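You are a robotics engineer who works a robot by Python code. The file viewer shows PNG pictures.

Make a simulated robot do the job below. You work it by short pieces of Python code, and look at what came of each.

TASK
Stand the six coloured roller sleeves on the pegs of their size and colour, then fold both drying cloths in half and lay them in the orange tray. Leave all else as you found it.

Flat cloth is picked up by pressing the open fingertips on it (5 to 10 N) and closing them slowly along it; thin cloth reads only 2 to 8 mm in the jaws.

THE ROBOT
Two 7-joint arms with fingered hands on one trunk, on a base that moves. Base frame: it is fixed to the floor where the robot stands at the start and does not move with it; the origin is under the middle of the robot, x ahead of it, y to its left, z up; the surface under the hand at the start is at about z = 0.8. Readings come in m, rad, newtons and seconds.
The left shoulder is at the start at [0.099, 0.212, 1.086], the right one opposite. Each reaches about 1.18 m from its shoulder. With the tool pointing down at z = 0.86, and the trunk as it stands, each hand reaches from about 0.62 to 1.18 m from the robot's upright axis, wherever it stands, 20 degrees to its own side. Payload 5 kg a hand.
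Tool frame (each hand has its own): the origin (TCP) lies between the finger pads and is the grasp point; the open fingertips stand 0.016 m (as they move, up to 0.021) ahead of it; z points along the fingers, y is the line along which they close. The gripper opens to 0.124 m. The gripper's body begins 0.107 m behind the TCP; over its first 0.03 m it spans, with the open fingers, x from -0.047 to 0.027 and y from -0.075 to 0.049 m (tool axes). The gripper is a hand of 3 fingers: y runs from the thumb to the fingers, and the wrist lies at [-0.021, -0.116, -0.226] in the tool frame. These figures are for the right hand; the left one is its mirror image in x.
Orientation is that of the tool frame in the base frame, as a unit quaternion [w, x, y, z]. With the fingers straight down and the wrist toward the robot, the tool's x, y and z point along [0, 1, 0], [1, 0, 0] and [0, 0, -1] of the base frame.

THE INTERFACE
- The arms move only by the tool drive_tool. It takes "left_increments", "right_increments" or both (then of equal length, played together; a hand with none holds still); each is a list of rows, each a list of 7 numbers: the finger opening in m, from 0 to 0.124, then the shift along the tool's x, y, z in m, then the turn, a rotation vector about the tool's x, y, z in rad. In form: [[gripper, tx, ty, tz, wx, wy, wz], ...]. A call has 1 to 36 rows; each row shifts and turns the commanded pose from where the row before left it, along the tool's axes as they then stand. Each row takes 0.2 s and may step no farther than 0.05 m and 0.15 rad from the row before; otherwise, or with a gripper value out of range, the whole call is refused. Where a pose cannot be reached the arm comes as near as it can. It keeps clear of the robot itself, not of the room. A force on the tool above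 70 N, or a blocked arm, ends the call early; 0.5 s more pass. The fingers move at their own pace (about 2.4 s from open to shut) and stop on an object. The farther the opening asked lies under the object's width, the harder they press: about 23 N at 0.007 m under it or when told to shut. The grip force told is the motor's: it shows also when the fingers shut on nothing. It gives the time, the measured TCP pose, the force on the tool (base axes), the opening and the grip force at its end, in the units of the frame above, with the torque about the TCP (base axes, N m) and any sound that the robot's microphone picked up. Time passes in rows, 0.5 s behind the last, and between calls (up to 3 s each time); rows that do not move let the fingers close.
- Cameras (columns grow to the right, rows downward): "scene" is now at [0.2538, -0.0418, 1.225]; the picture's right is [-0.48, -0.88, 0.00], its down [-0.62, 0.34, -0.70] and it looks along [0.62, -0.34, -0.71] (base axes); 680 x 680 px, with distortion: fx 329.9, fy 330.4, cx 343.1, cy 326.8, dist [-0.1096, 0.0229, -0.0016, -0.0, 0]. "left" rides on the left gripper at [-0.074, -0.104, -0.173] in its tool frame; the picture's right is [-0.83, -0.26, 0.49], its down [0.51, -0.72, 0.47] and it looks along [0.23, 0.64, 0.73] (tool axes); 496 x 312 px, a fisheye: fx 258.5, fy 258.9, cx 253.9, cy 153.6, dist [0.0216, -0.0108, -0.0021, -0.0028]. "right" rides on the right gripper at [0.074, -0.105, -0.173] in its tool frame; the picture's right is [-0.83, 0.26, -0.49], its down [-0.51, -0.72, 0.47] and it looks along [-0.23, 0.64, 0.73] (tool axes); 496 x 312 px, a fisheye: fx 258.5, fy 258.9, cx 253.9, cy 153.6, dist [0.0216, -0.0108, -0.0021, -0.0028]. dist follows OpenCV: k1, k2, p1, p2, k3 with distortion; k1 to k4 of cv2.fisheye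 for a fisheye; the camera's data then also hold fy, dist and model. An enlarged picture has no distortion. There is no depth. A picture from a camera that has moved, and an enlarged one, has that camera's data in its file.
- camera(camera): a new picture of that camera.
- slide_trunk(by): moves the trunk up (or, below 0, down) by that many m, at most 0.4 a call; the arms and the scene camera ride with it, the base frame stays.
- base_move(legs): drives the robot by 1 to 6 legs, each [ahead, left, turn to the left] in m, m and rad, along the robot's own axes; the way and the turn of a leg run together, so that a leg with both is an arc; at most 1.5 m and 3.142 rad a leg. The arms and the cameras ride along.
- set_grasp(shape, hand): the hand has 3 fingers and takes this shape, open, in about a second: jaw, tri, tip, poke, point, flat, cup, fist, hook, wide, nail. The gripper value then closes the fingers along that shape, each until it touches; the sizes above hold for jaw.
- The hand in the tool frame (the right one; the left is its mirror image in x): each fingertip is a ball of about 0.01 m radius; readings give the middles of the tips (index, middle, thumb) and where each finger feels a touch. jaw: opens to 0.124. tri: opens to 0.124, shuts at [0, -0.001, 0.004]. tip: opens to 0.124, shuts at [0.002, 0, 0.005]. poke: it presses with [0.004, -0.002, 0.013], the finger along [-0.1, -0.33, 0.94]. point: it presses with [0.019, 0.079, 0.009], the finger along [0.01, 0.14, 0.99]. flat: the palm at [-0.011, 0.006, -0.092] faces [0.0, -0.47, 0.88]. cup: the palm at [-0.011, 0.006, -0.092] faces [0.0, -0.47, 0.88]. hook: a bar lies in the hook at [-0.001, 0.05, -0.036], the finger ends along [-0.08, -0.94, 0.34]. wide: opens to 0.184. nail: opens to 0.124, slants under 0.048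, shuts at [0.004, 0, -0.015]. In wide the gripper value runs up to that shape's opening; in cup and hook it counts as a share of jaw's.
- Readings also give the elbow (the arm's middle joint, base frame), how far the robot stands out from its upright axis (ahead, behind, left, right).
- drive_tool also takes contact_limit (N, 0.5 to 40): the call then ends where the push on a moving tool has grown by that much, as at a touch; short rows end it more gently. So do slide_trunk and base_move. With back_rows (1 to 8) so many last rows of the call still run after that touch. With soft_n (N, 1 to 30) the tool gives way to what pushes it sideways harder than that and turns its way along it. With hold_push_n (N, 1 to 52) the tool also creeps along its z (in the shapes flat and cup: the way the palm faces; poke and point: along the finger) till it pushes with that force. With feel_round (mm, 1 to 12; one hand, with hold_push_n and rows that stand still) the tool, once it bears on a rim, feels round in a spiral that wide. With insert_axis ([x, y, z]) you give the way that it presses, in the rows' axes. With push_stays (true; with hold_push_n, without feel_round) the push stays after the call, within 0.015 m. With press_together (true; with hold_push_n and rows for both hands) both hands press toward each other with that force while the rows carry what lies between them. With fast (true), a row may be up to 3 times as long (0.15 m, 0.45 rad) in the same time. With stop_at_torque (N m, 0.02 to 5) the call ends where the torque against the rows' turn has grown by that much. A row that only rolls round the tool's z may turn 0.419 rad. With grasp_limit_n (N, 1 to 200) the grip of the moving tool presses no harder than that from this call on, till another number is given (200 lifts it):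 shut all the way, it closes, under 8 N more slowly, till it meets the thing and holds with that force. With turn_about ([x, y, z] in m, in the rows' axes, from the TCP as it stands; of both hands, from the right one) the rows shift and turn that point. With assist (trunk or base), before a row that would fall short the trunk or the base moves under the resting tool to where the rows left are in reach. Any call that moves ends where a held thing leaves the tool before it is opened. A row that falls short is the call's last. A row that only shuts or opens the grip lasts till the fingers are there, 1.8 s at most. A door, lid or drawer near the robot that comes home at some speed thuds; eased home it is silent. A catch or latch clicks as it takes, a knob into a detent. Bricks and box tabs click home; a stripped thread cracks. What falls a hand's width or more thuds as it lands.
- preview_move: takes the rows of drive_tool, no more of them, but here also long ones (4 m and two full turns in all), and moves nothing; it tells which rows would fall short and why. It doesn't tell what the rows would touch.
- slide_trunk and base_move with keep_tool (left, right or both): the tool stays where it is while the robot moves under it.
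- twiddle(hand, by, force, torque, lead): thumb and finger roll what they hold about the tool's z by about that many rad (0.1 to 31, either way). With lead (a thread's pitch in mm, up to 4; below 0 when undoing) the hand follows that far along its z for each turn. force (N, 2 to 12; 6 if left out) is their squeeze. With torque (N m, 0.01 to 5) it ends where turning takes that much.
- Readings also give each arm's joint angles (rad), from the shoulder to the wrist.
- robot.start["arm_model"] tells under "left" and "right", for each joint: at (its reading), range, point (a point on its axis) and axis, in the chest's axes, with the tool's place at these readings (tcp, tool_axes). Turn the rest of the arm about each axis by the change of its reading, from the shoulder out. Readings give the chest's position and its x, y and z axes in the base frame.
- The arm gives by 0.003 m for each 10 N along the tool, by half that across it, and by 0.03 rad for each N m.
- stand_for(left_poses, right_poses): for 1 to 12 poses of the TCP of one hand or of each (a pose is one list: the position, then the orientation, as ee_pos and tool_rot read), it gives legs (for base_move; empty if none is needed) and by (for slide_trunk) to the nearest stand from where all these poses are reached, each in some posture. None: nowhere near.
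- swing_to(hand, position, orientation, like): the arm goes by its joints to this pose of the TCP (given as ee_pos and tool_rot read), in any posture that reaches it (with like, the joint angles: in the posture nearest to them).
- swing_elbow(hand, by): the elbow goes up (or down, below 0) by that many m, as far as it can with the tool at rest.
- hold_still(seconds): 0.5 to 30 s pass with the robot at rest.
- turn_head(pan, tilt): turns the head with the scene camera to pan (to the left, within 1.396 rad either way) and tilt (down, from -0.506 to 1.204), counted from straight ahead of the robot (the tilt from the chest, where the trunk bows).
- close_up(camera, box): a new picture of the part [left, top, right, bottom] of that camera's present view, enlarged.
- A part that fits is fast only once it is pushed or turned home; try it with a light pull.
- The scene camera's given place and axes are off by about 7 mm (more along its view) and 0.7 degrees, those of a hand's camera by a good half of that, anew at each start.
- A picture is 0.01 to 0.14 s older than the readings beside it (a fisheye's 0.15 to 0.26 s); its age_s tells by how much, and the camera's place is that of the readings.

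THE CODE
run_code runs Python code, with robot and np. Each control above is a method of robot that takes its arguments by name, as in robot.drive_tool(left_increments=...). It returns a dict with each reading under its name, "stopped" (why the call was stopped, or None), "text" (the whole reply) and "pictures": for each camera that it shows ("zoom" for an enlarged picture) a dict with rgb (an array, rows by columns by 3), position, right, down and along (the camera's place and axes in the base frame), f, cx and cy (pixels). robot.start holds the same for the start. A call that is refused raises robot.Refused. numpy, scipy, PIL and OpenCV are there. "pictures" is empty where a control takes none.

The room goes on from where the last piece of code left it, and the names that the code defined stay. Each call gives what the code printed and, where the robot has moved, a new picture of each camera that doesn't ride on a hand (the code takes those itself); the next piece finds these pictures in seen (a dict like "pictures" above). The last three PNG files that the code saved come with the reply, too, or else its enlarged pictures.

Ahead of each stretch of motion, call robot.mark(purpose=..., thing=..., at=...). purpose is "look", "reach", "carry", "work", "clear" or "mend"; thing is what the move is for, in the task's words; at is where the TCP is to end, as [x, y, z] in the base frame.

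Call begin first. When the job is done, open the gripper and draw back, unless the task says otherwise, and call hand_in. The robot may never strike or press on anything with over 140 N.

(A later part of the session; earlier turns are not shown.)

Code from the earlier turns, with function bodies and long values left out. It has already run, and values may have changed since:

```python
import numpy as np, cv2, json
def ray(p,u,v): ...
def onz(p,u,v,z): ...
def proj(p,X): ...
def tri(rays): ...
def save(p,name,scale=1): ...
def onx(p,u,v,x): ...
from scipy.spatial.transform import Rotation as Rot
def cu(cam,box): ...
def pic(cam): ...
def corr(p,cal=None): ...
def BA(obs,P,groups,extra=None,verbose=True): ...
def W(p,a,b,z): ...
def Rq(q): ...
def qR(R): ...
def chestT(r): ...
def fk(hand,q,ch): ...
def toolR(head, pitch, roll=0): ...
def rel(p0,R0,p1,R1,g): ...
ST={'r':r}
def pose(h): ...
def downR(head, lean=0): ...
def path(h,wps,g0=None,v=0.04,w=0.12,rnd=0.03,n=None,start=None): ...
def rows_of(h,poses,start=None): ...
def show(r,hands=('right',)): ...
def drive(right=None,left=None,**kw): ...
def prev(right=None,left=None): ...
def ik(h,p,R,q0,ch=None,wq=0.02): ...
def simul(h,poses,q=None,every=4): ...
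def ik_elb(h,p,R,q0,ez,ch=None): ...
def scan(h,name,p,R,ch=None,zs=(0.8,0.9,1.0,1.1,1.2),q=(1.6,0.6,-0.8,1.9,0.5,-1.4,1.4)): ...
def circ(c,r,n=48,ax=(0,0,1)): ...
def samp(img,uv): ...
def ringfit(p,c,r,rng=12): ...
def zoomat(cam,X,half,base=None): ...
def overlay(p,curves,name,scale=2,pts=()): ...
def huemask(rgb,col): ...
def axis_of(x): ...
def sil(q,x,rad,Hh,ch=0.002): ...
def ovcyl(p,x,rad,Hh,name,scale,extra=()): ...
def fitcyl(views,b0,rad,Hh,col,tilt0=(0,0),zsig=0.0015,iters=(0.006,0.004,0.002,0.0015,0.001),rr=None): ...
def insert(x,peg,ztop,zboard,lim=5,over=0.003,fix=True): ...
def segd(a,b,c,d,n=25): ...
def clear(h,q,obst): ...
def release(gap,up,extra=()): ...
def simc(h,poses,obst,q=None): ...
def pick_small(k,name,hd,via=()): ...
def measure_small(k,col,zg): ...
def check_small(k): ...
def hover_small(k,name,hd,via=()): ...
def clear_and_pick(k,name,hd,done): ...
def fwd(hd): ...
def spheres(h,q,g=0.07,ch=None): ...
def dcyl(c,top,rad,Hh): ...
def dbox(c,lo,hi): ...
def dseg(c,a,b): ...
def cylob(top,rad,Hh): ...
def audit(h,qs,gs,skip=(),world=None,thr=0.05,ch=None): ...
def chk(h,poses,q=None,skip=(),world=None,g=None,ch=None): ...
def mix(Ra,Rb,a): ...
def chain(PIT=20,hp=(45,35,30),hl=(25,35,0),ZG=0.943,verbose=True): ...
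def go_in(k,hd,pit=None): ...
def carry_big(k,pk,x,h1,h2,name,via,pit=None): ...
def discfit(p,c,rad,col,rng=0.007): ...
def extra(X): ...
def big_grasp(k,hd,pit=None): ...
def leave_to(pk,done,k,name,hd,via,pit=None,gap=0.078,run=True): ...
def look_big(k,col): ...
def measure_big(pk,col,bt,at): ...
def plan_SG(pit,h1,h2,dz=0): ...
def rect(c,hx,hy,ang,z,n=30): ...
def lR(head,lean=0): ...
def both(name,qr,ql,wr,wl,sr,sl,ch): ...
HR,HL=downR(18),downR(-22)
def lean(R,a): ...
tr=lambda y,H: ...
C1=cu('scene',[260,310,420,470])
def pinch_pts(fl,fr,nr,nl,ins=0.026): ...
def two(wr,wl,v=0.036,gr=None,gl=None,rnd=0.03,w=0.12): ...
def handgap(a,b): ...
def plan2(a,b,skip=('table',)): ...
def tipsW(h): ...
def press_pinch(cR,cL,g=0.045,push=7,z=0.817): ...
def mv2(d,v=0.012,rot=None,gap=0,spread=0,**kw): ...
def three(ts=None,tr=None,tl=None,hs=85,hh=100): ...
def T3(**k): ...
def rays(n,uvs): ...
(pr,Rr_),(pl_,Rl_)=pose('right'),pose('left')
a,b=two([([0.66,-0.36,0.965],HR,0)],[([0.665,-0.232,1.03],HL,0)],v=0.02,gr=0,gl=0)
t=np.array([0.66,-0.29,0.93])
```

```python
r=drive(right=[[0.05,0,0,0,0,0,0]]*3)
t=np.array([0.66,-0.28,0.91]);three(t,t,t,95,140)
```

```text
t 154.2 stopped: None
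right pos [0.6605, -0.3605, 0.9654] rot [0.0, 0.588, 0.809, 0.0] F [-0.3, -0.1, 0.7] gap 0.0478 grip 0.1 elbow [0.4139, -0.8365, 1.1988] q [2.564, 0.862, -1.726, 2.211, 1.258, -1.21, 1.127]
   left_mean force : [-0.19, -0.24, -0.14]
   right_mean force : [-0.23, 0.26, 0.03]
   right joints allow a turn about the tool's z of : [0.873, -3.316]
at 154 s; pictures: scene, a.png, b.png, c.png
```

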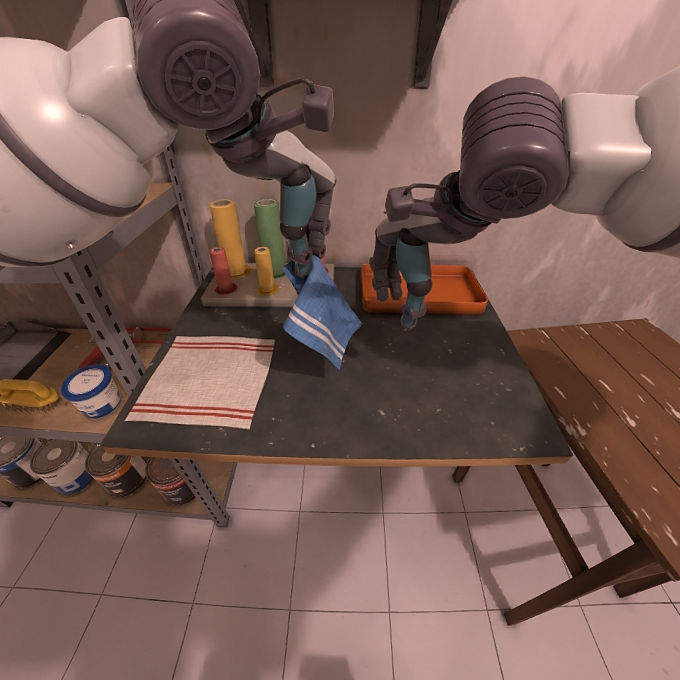

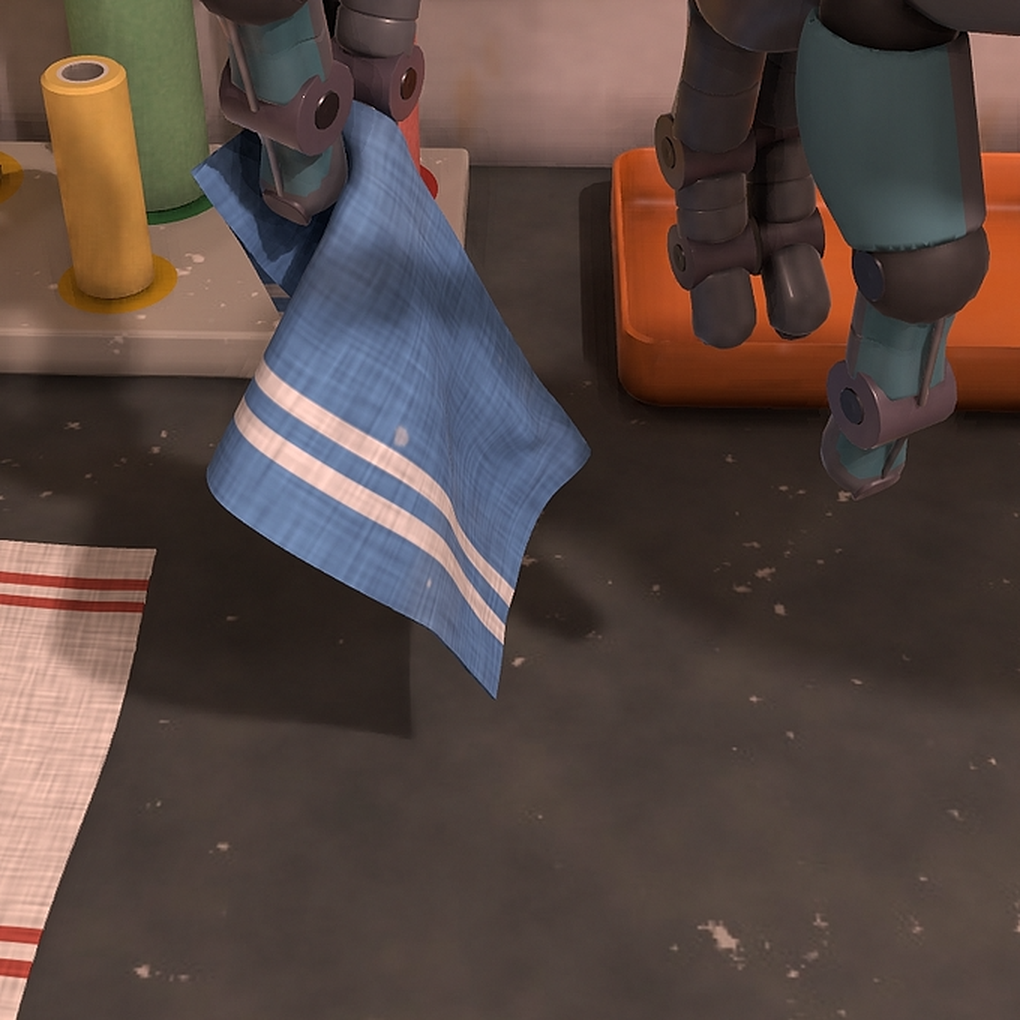

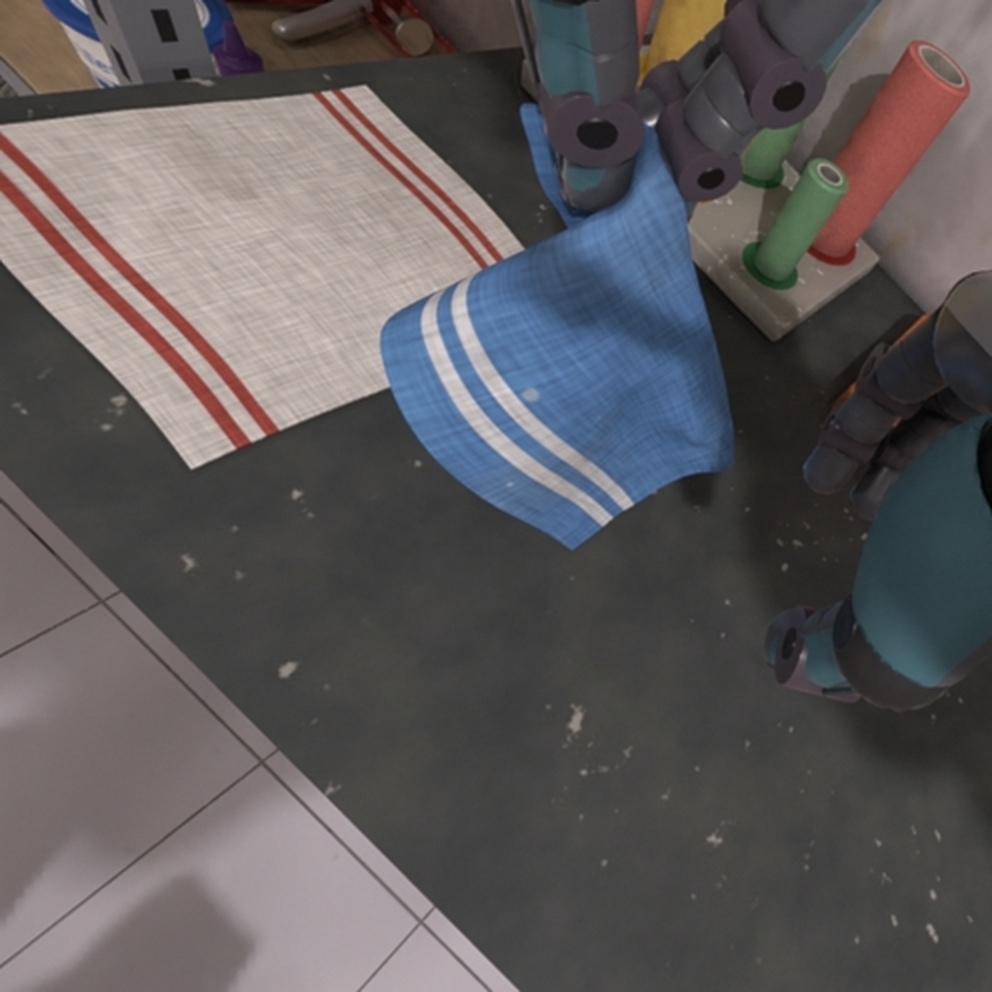

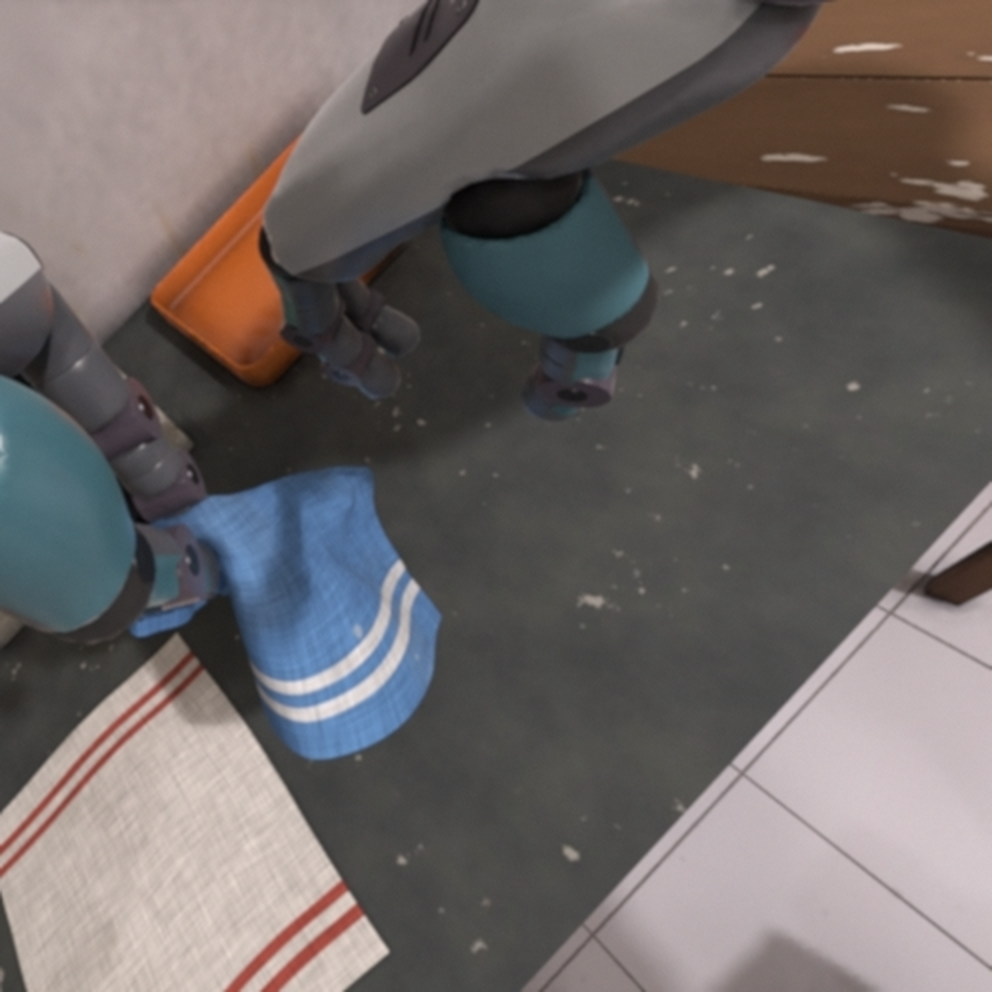

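```python
A=T3(s=(496,698),r=(572,548),l=(441,618));B=T3(s=(590,454),r=(727,469),l=(369,468));C=T3(s=(513,590),r=(634,503),l=(401,560));D=T3(s=(548,502),r=(683,478),l=(377,510))
print(A,B,C,D,sep='\n');print(np.linalg.norm(A[0]-C[0]),np.linalg.norm(C[0]-D[0]),np.linalg.norm(D[0]-B[0]))
for o,d in rays('s',[(590,450),(545,390),(470,265),(425,185)]):
    print([np.round(o+d*(xx-o[0])/d[0],3) for xx in(0.67,0.68,0.69,0.70)])
for o,d in rays('r',[(734,430),(718,340),(693,260)]):
    print('R',[np.round(o+d*(xx-o[0])/d[0],3) for xx in(0.67,0.68,0.69,0.70)])
for o,d in rays('l',[(340,466),(290,475),(235,493)]):
    print('L',[np.round(o+d*(xx-o[0])/d[0],3) for xx in(0.67,0.68,0.69,0.70)])
```

```text
(array([ 0.6303, -0.2801,  0.8606]), array([4.8, 4.7, 0.7]))
(array([ 0.6902, -0.3091,  0.9082]), array([5. , 1.4, 3.9]))
(array([ 0.658 , -0.2864,  0.8796]), array([5.9, 3.8, 2.2]))
(array([ 0.6754, -0.2962,  0.9002]), array([5.2, 2.7, 2.8]))
0.034167804541193836 0.028739948096978347 0.021164874010077755
[array([ 0.67 , -0.303,  0.925]), array([ 0.68 , -0.303,  0.917]), array([ 0.69 , -0.304,  0.909]), array([ 0.7  , -0.305,  0.902])]
[array([ 0.67 , -0.289,  0.946]), array([ 0.68 , -0.289,  0.939]), array([ 0.69 , -0.29 ,  0.932]), array([ 0.7  , -0.29 ,  0.925])]
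[array([ 0.67 , -0.268,  0.988]), array([ 0.68 , -0.268,  0.982]), array([ 0.69 , -0.268,  0.975]), array([ 0.7  , -0.268,  0.969])]
[array([ 0.67 , -0.257,  1.012]), array([ 0.68 , -0.256,  1.007]), array([ 0.69 , -0.256,  1.001]), array([ 0.7  , -0.255,  0.995])]
R [array([ 0.67 , -0.304,  0.962]), array([ 0.68 , -0.302,  0.948]), array([ 0.69 , -0.301,  0.934]), array([ 0.7 , -0.3 ,  0.92])]
R [array([ 0.67 , -0.28 ,  0.993]), array([ 0.68 , -0.277,  0.981]), array([ 0.69 , -0.273,  0.97 ]), array([ 0.7  , -0.27 ,  0.958])]
R [array([ 0.67 , -0.259,  1.012]), array([ 0.68 , -0.254,  1.002]), array([ 0.69 , -0.25 ,  0.992]), array([ 0.7  , -0.245,  0.982])]
L [array([ 0.67 , -0.296,  0.972]), array([ 0.68 , -0.298,  0.953]), array([ 0.69 , -0.301,  0.935]), array([ 0.7  , -0.303,  0.917])]
L [array([ 0.67 , -0.277,  0.997]), array([ 0.68 , -0.278,  0.98 ]), array([ 0.69 , -0.28 ,  0.964]), array([ 0.7  , -0.281,  0.947])]
L [array([ 0.67 , -0.258,  1.016]), array([ 0.68 , -0.257,  1.002]), array([ 0.69 , -0.257,  0.987]), array([ 0.7  , -0.256,  0.972])]
at 154 s; pictures: none, as the robot has not moved
```

```python
t=np.array([0.67,-0.285,0.90]);three(t,t,t,57,70)
```

```text
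at 157 s; pictures: a.png, b.png, c.png
```

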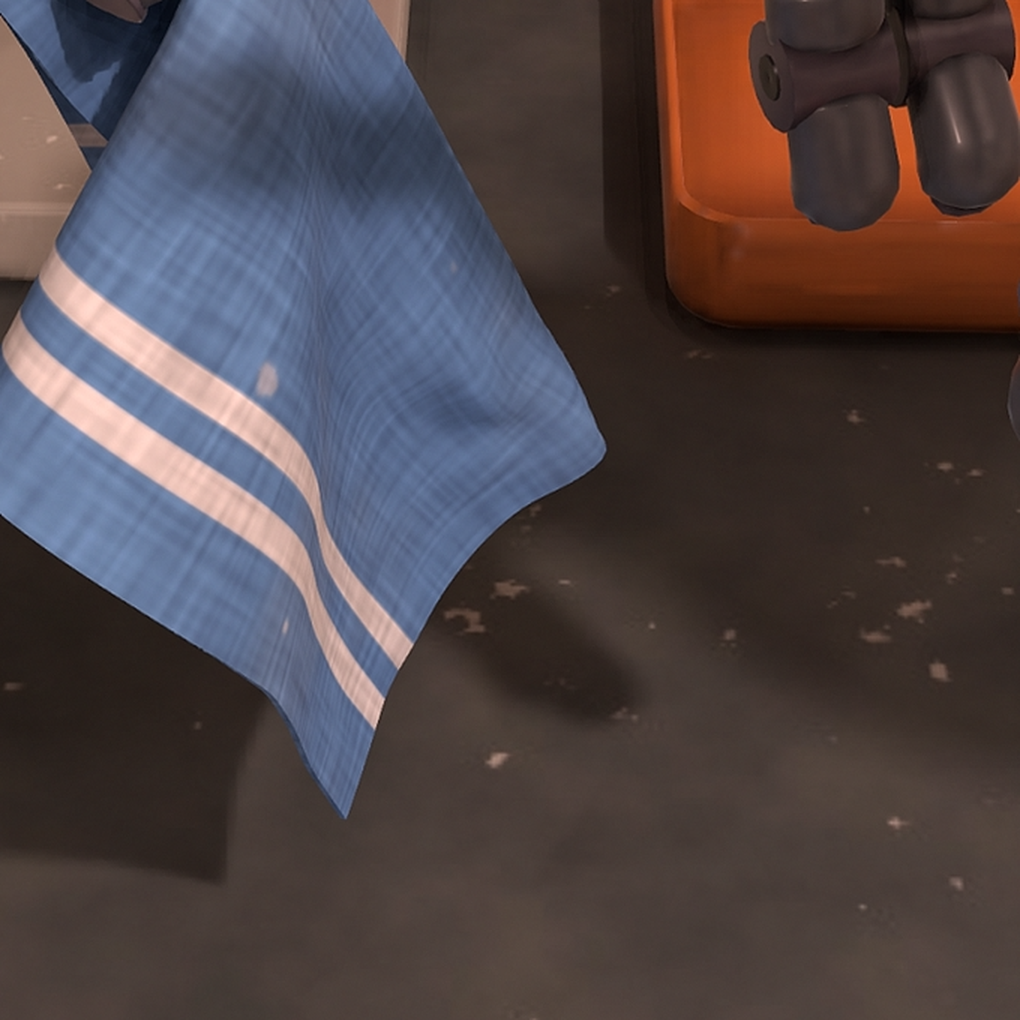

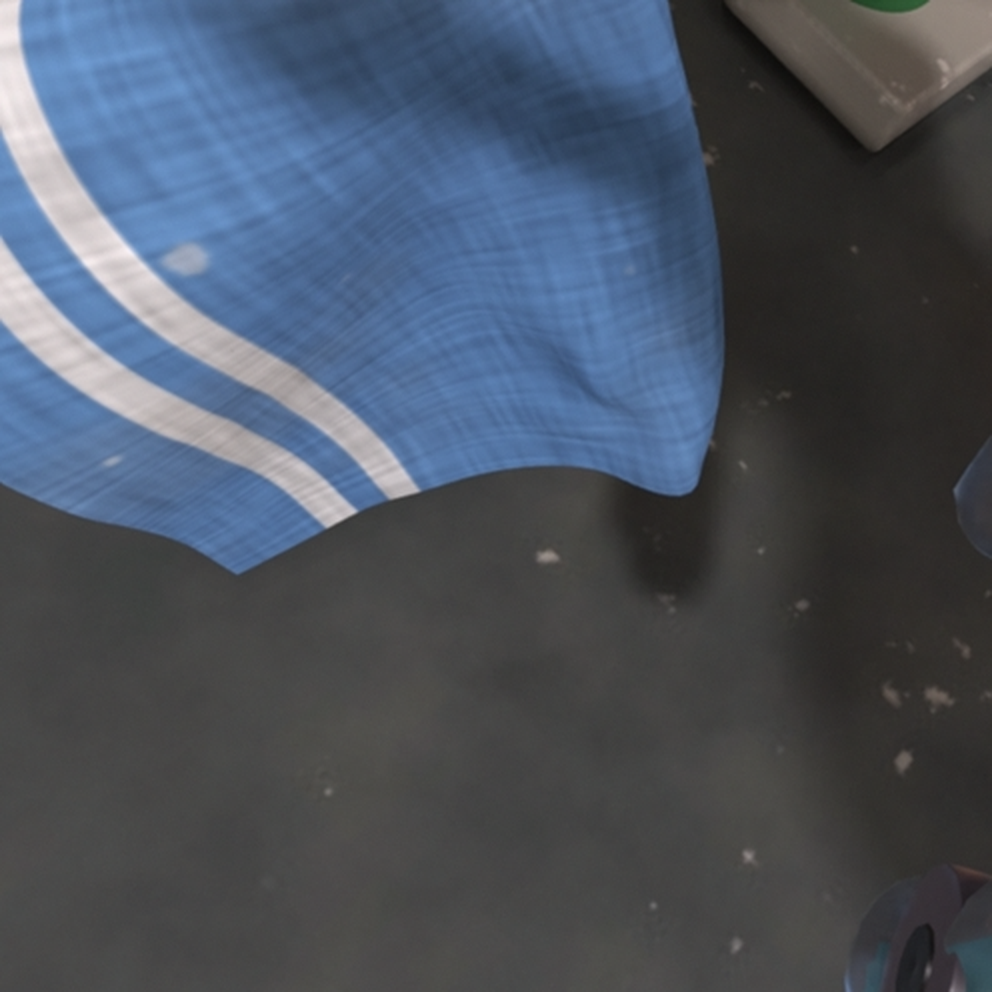

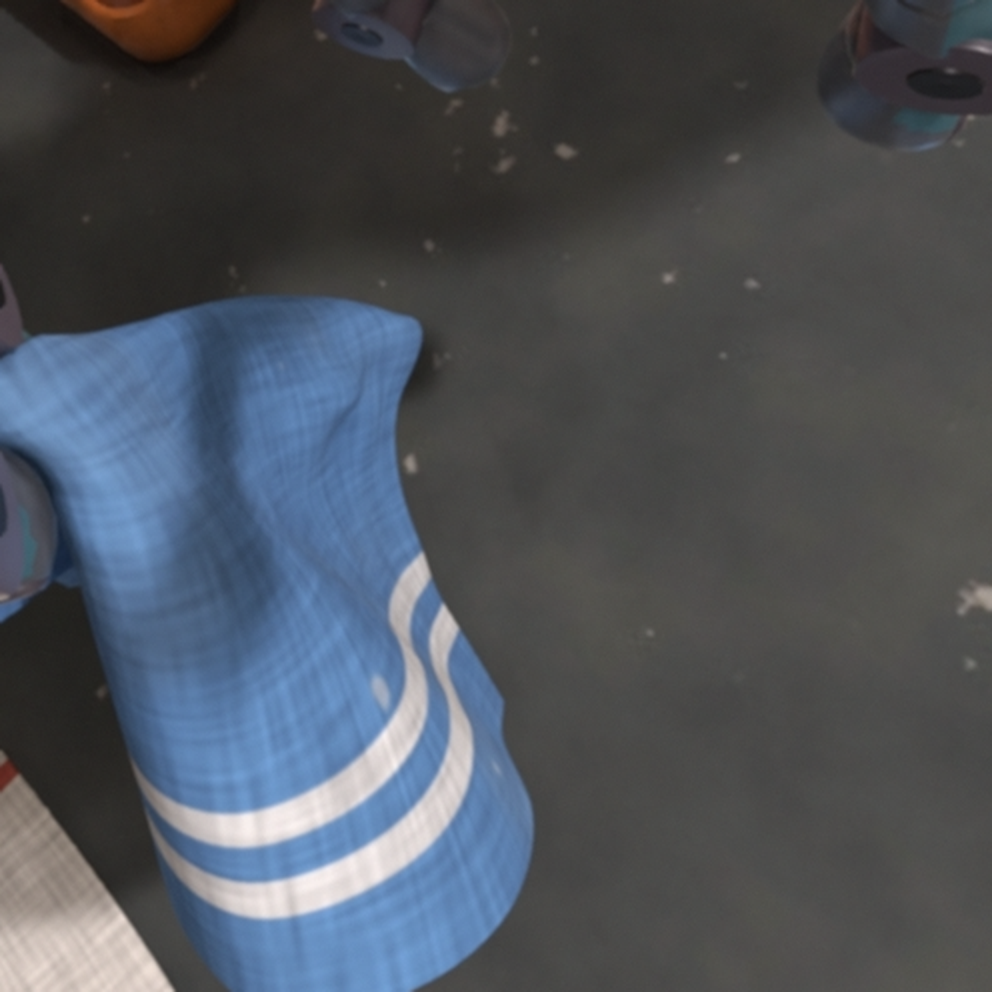

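```python
A=T3(s=(346,819),r=(238,574),l=(502,698));B=T3(s=(605,452),r=(690,492),l=(421,324));C=T3(s=(414,643),r=(420,490),l=(422,553));C2_=T3(s=(375,728),r=(328,527),l=(458,627))
print(A,C2_,C,B,sep='\n');print(np.linalg.norm(A[0]-C[0]),np.linalg.norm(C[0]-B[0]))
print('speck3',T3(s=(454,266),r=(630,270)), 'speck',T3(s=(267,380),r=(186,260),l=(380,692)))
print('speck3 flat',onz(corr(C1),657/1.4,446/1.4,0.799))
for o,d in rays('s',[(600,435),(565,360),(480,200),(405,60)]):
    print([np.round(o+d*(xx-o[0])/d[0],3) for xx in(0.67,0.68,0.69,0.70)])
for o,d in rays('r',[(712,430),(724,340),(712,200),(680,50)]):
    print('R',[np.round(o+d*(xx-o[0])/d[0],3) for xx in(0.67,0.68,0.69,0.70)])
for o,d in rays('l',[(370,305),(280,295),(180,310),(70,335)]):
    print('L',[np.round(o+d*(xx-o[0])/d[0],3) for xx in(0.67,0.68,0.69,0.70)])
```

```text
(array([ 0.6395, -0.2552,  0.8531]), array([0.2, 1.2, 1.3]))
(array([ 0.6529, -0.2602,  0.8628]), array([0.2, 1. , 1. ]))
(array([ 0.6658, -0.2669,  0.8719]), array([0.1, 0.8, 0.8]))
(array([ 0.6885, -0.3023,  0.8987]), array([0.4, 0.7, 0.8]))
0.03437632360937039 0.049889558409280284
speck3 (array([ 0.6789, -0.2744,  0.9471]), array([0.1, 0.1])) speck (array([ 0.622 , -0.2464,  0.9661]), array([0. , 0.8, 0.8]))
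speck3 flat [ 0.6476 -0.3305  0.799 ]
[array([ 0.67 , -0.3  ,  0.917]), array([ 0.68, -0.3 ,  0.91]), array([ 0.69 , -0.301,  0.902]), array([ 0.7  , -0.302,  0.894])]
[array([ 0.67 , -0.293,  0.934]), array([ 0.68 , -0.294,  0.926]), array([ 0.69 , -0.294,  0.919]), array([ 0.7  , -0.295,  0.911])]
[array([ 0.67 , -0.279,  0.967]), array([ 0.68 , -0.279,  0.96 ]), array([ 0.69 , -0.279,  0.953]), array([ 0.7  , -0.279,  0.947])]
[array([ 0.67 , -0.267,  0.993]), array([ 0.68 , -0.266,  0.987]), array([ 0.69 , -0.266,  0.981]), array([ 0.7  , -0.266,  0.975])]
R [array([ 0.67 , -0.301,  0.945]), array([ 0.68, -0.3 ,  0.93]), array([ 0.69 , -0.298,  0.915]), array([ 0.7  , -0.297,  0.899])]
R [array([ 0.67 , -0.294,  0.963]), array([ 0.68 , -0.292,  0.95 ]), array([ 0.69 , -0.29 ,  0.936]), array([ 0.7  , -0.288,  0.922])]
R [array([ 0.67 , -0.282,  0.984]), array([ 0.68 , -0.279,  0.972]), array([ 0.69 , -0.276,  0.959]), array([ 0.7  , -0.273,  0.947])]
R [array([ 0.67 , -0.268,  1.   ]), array([ 0.68 , -0.265,  0.989]), array([ 0.69 , -0.261,  0.978]), array([ 0.7  , -0.257,  0.967])]
L [array([ 0.67 , -0.292,  0.959]), array([ 0.68 , -0.295,  0.939]), array([ 0.69 , -0.297,  0.92 ]), array([ 0.7  , -0.299,  0.9  ])]
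L [array([ 0.67 , -0.282,  0.984]), array([ 0.68 , -0.283,  0.967]), array([ 0.69 , -0.284,  0.949]), array([ 0.7  , -0.286,  0.932])]
L [array([ 0.67 , -0.268,  1.003]), array([ 0.68 , -0.269,  0.987]), array([ 0.69 , -0.269,  0.971]), array([ 0.7  , -0.27 ,  0.955])]
L [array([ 0.67 , -0.255,  1.02 ]), array([ 0.68 , -0.254,  1.006]), array([ 0.69 , -0.253,  0.991]), array([ 0.7  , -0.253,  0.977])]
at 157 s; pictures: none, as the robot has not moved
```

```python
def rollR(R,deg): return R@Rot.from_rotvec([0,np.radians(deg),0]).as_matrix()
RG=rollR(downR(16),50);print(RG)
tg=np.array([0.691,-0.279,0.9205]);p,R=pose('right')
pp=path('right',[(tg-0.055*RG[:,2],RG,0.058),(tg,RG,0.058)],v=0.02,w=0.13,rnd=0.012)
chk('right',pp);handgap(pp,[(pose('left')[0],pose('left')[1],0)]*len(pp));prev(right=rows_of('right',pp))
```

```text
[[-0.1772  0.9613 -0.2112]
 [ 0.6179  0.2756  0.7364]
 [ 0.766   0.     -0.6428]]
  near: {} | joint margin 0.30 j4 | max step 0.10 | q [ 2.19  0.96 -1.63  2.06  1.47 -0.48  1.16] elb [ 0.4  -0.87  1.08]
  between hands (0.034, 'cam', 'cam', 0)
every row is in reach
right fingertips at the last pose, as now bent (base frame): [[0.72, -0.26, 0.922], [0.725, -0.274, 0.904], [0.655, -0.285, 0.917]]
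at 157 s; pictures: scene
```

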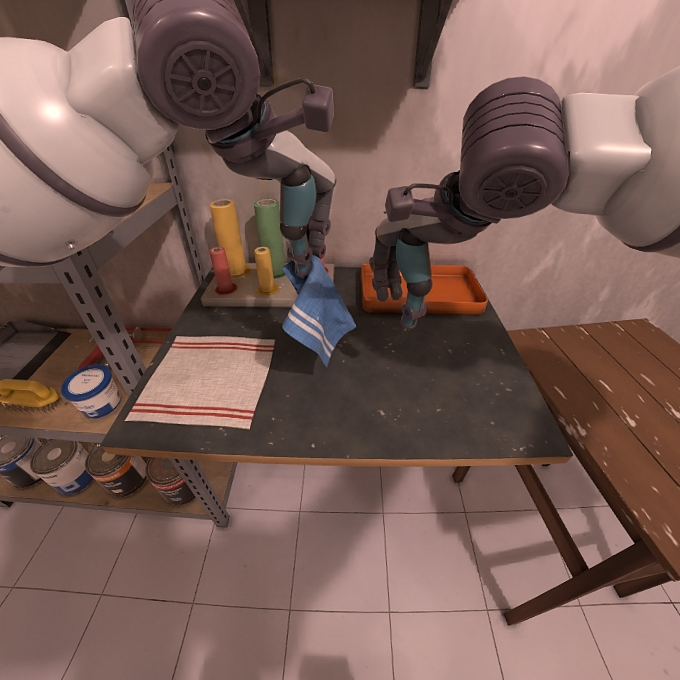

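```python
pp=path('right',[(tg-0.06*RG[:,2],RG,0.058),(tg-0.012*RG[:,2],RG,0.058)],v=0.02,w=0.13,rnd=0.012)
robot.mark(purpose='mend',thing='blue drying cloth: grip the right end on the middle line',at=tg.tolist())
r=drive(right=rows_of('right',pp))
t=np.array([0.68,-0.27,0.91]);three(t,t,t,57,90)
```

```text
t 159.8 stopped: None
right pos [0.6933, -0.2852, 0.927] rot [-0.337, 0.545, 0.724, 0.254] F [0.0, -0.1, -1.4] gap 0.0566 grip 0.0 elbow [0.399, -0.8684, 1.0833] q [2.215, 0.97, -1.646, 2.059, 1.525, -0.478, 1.122]
   right joints allow a turn about the tool's z of : [2.793, -0.175]
at 160 s; pictures: scene, a.png, b.png, c.png
```

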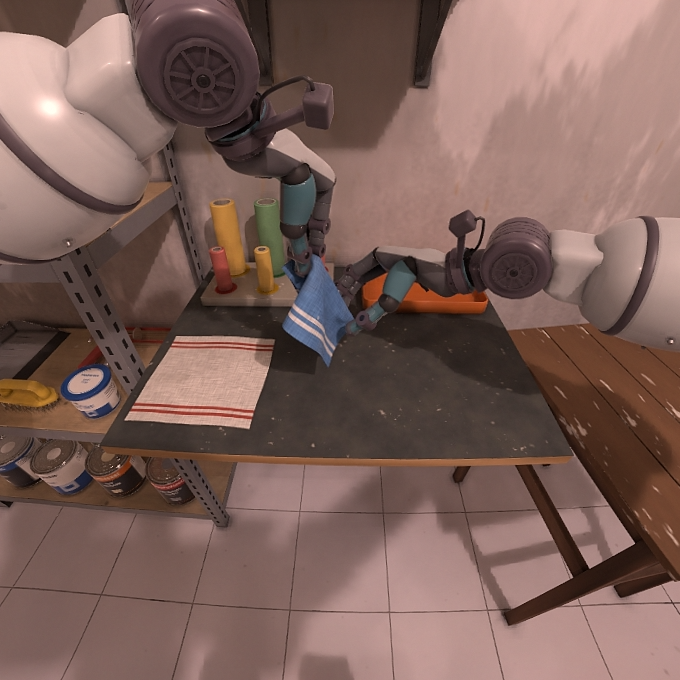

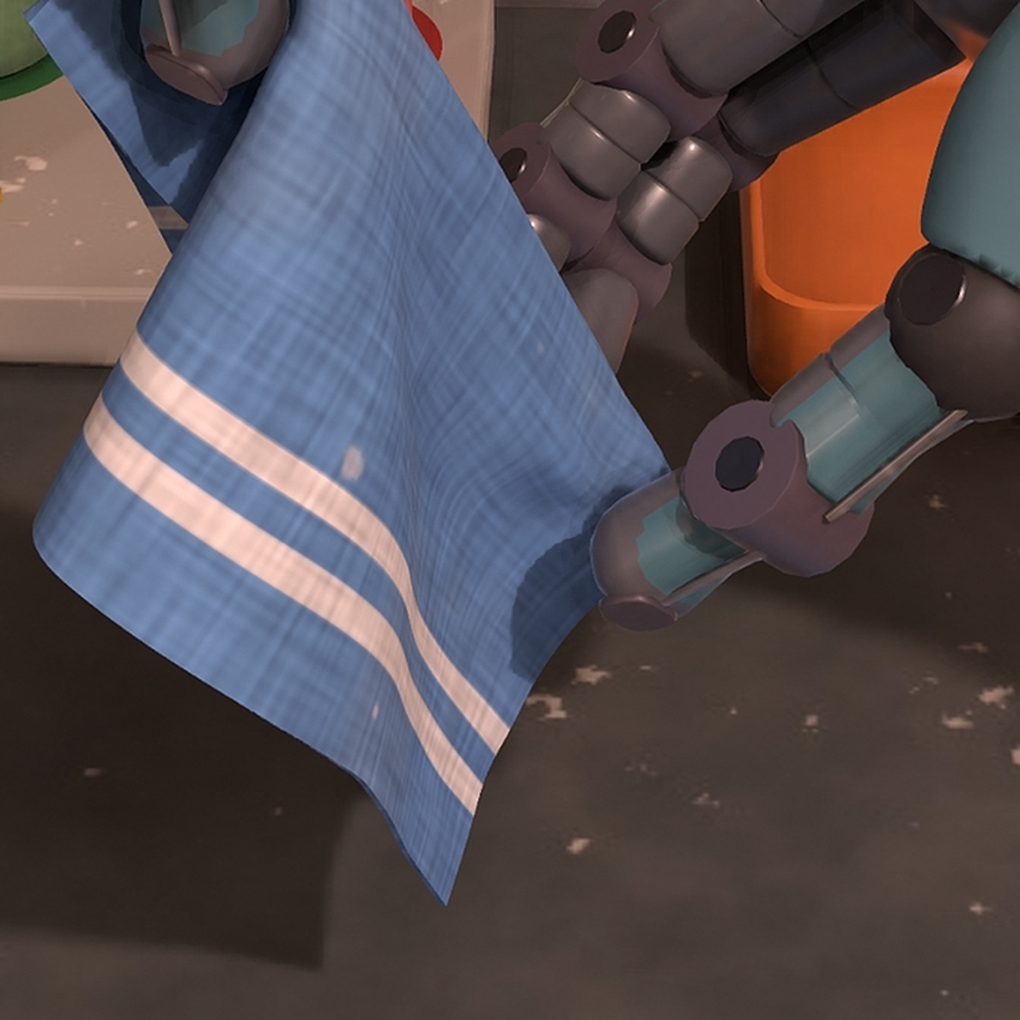

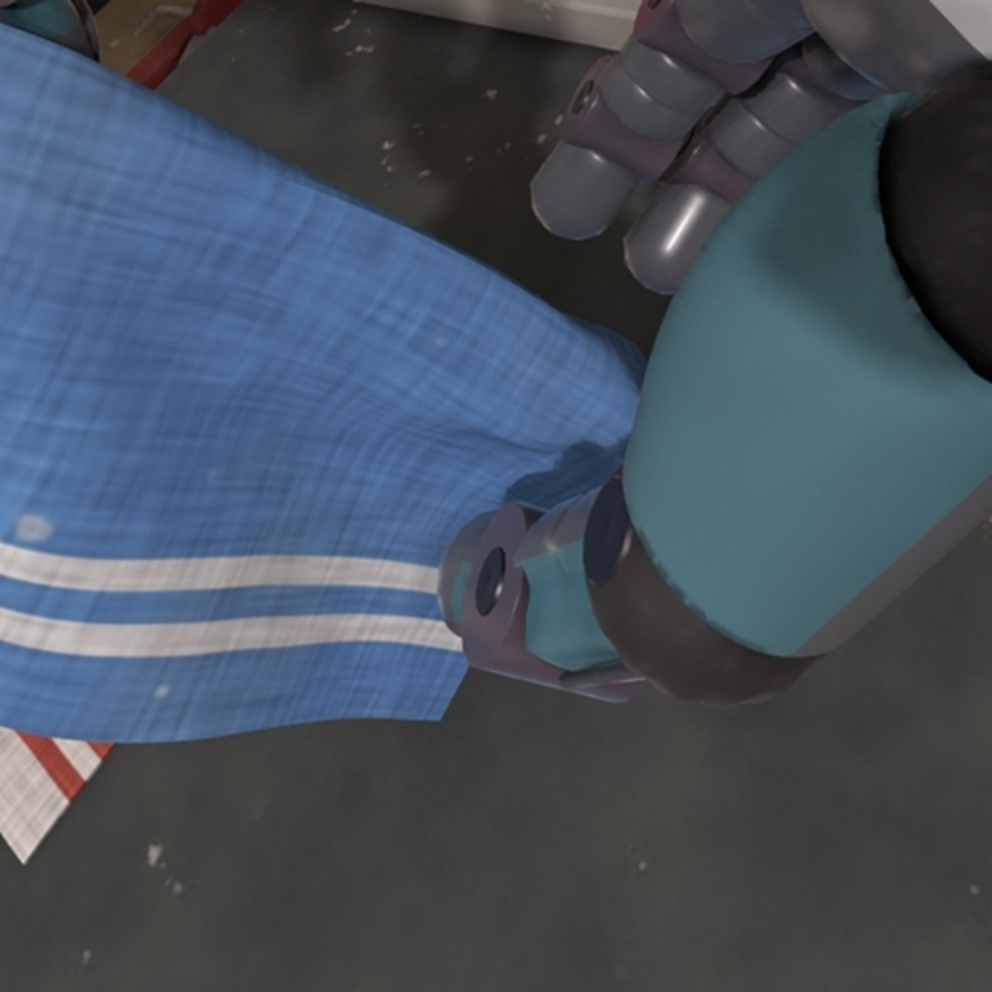

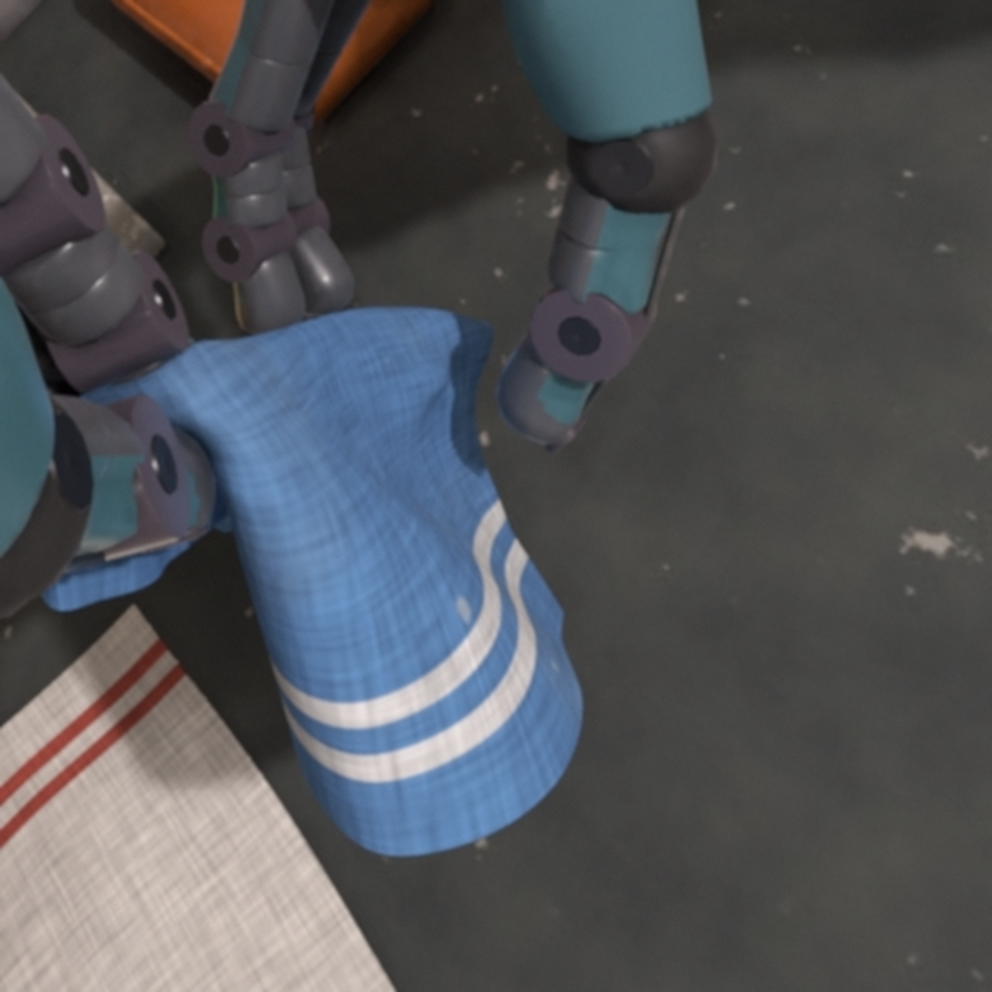

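```python
RG2=RG@Rot.from_rotvec([np.radians(15),0,0]).as_matrix()
pp=path('right',[([0.692,-0.278,0.920],RG2,0.05)],v=0.008,w=0.08)
r=drive(right=rows_of('right',pp)+[[0,0,0,0,0,0,0]]*4);print(r['right_fingertips'])
(pr,Rr_),(pl_,Rl_)=pose('right'),pose('left')
a,b=two([([0.685,-0.325,0.935],mix(Rr_,HR,0.5),0),([0.675,-0.366,0.965],HR,0)],[([0.67,-0.228,1.01],HL,0),([0.678,-0.227,0.965],HL,0)],v=0.02,gr=0,gl=0,w=0.1)
print([round(float(np.linalg.norm(A[0]-B[0])),3) for A,B in zip(a,b)])
plan2(a,b)
```

```text
t 163.4 stopped: None
right pos [0.6909, -0.2808, 0.9196] rot [-0.408, 0.497, 0.749, 0.159] F [-0.6, 0.2, -0.6] gap 0.0 grip 0.1 elbow [0.4256, -0.8436, 1.0687] q [2.149, 0.883, -1.555, 1.887, 1.993, -0.71, 0.686]
   left_mean force : [-0.24, -0.21, -0.3]
   right_mean force : [-0.09, 0.11, 0.2]
   right joints allow a turn about the tool's z of : [2.967, -3.142]
[[0.0081, 0.0072, 0.0059], [-0.0161, 0.0033, 0.0055], [-0.0004, -0.0125, 0.0041]]
[0.123, 0.121, 0.119, 0.116, 0.115, 0.115, 0.116, 0.119, 0.123, 0.129, 0.134, 0.138, 0.139]
  near: {} | joint margin 0.34 j4 | max step 0.09 | q [ 2.56  0.86 -1.74  2.18  1.26 -1.19  1.09] elb [ 0.41 -0.84  1.2 ]
  near: {} | joint margin 0.36 j4 | max step 0.01 | q [ 1.99  0.75 -1.07  2.16  1.11 -1.56  0.9 ] elb [0.47 0.23 1.03]
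  between hands (0.016, 'cam', 'cam', 12)
every row is in reach
left fingertips at the last pose, as now bent (base frame): [[0.679, -0.237, 0.959], [0.684, -0.214, 0.959], [0.667, -0.223, 0.96]]
right fingertips at the last pose, as now bent (base frame): [[0.678, -0.352, 0.96], [0.682, -0.378, 0.961], [0.666, -0.366, 0.962]]
at 165 s; pictures: scene
```

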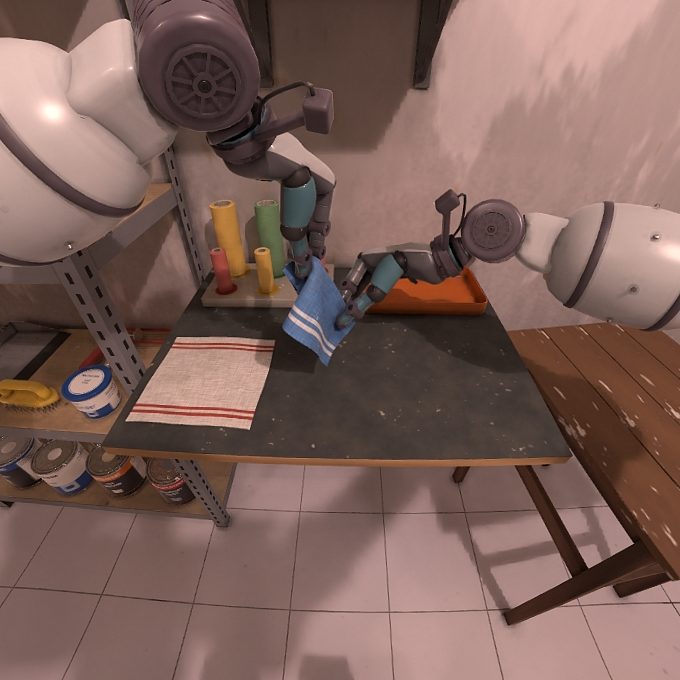

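```python
robot.mark(purpose='work',thing='blue drying cloth: hang it folded in half',at=[0.675,-0.366,0.965])
r=drive(right=rows_of('right',a),left=rows_of('left',b))
r=robot.hold_still(seconds=1.0);ST['r']=r
t=np.array([0.675,-0.295,0.91]);three(t,t,t,85,130)
```

```text
t 168.4 stopped: None
right pos [0.6747, -0.364, 0.9648] rot [-0.001, 0.587, 0.81, -0.001] F [-0.6, 0.7, 0.1] gap 0.0 grip 23.0 elbow [0.4149, -0.8335, 1.2026] q [2.576, 0.859, -1.752, 2.176, 1.265, -1.18, 1.096]
left pos [0.677, -0.2275, 0.9641] rot [-0.001, 0.83, 0.558, -0.001] F [-0.5, -0.4, -0.9] gap 0.0001 grip 23.2 elbow [0.4694, 0.2307, 1.0208] q [1.984, 0.749, -1.065, 2.157, 1.105, -1.569, 0.894]
   left joints allow a turn about the tool's z of : [3.84, -2.269]
   right joints allow a turn about the tool's z of : [2.269, -3.84]
at 170 s; pictures: scene, a.png, b.png, c.png
```

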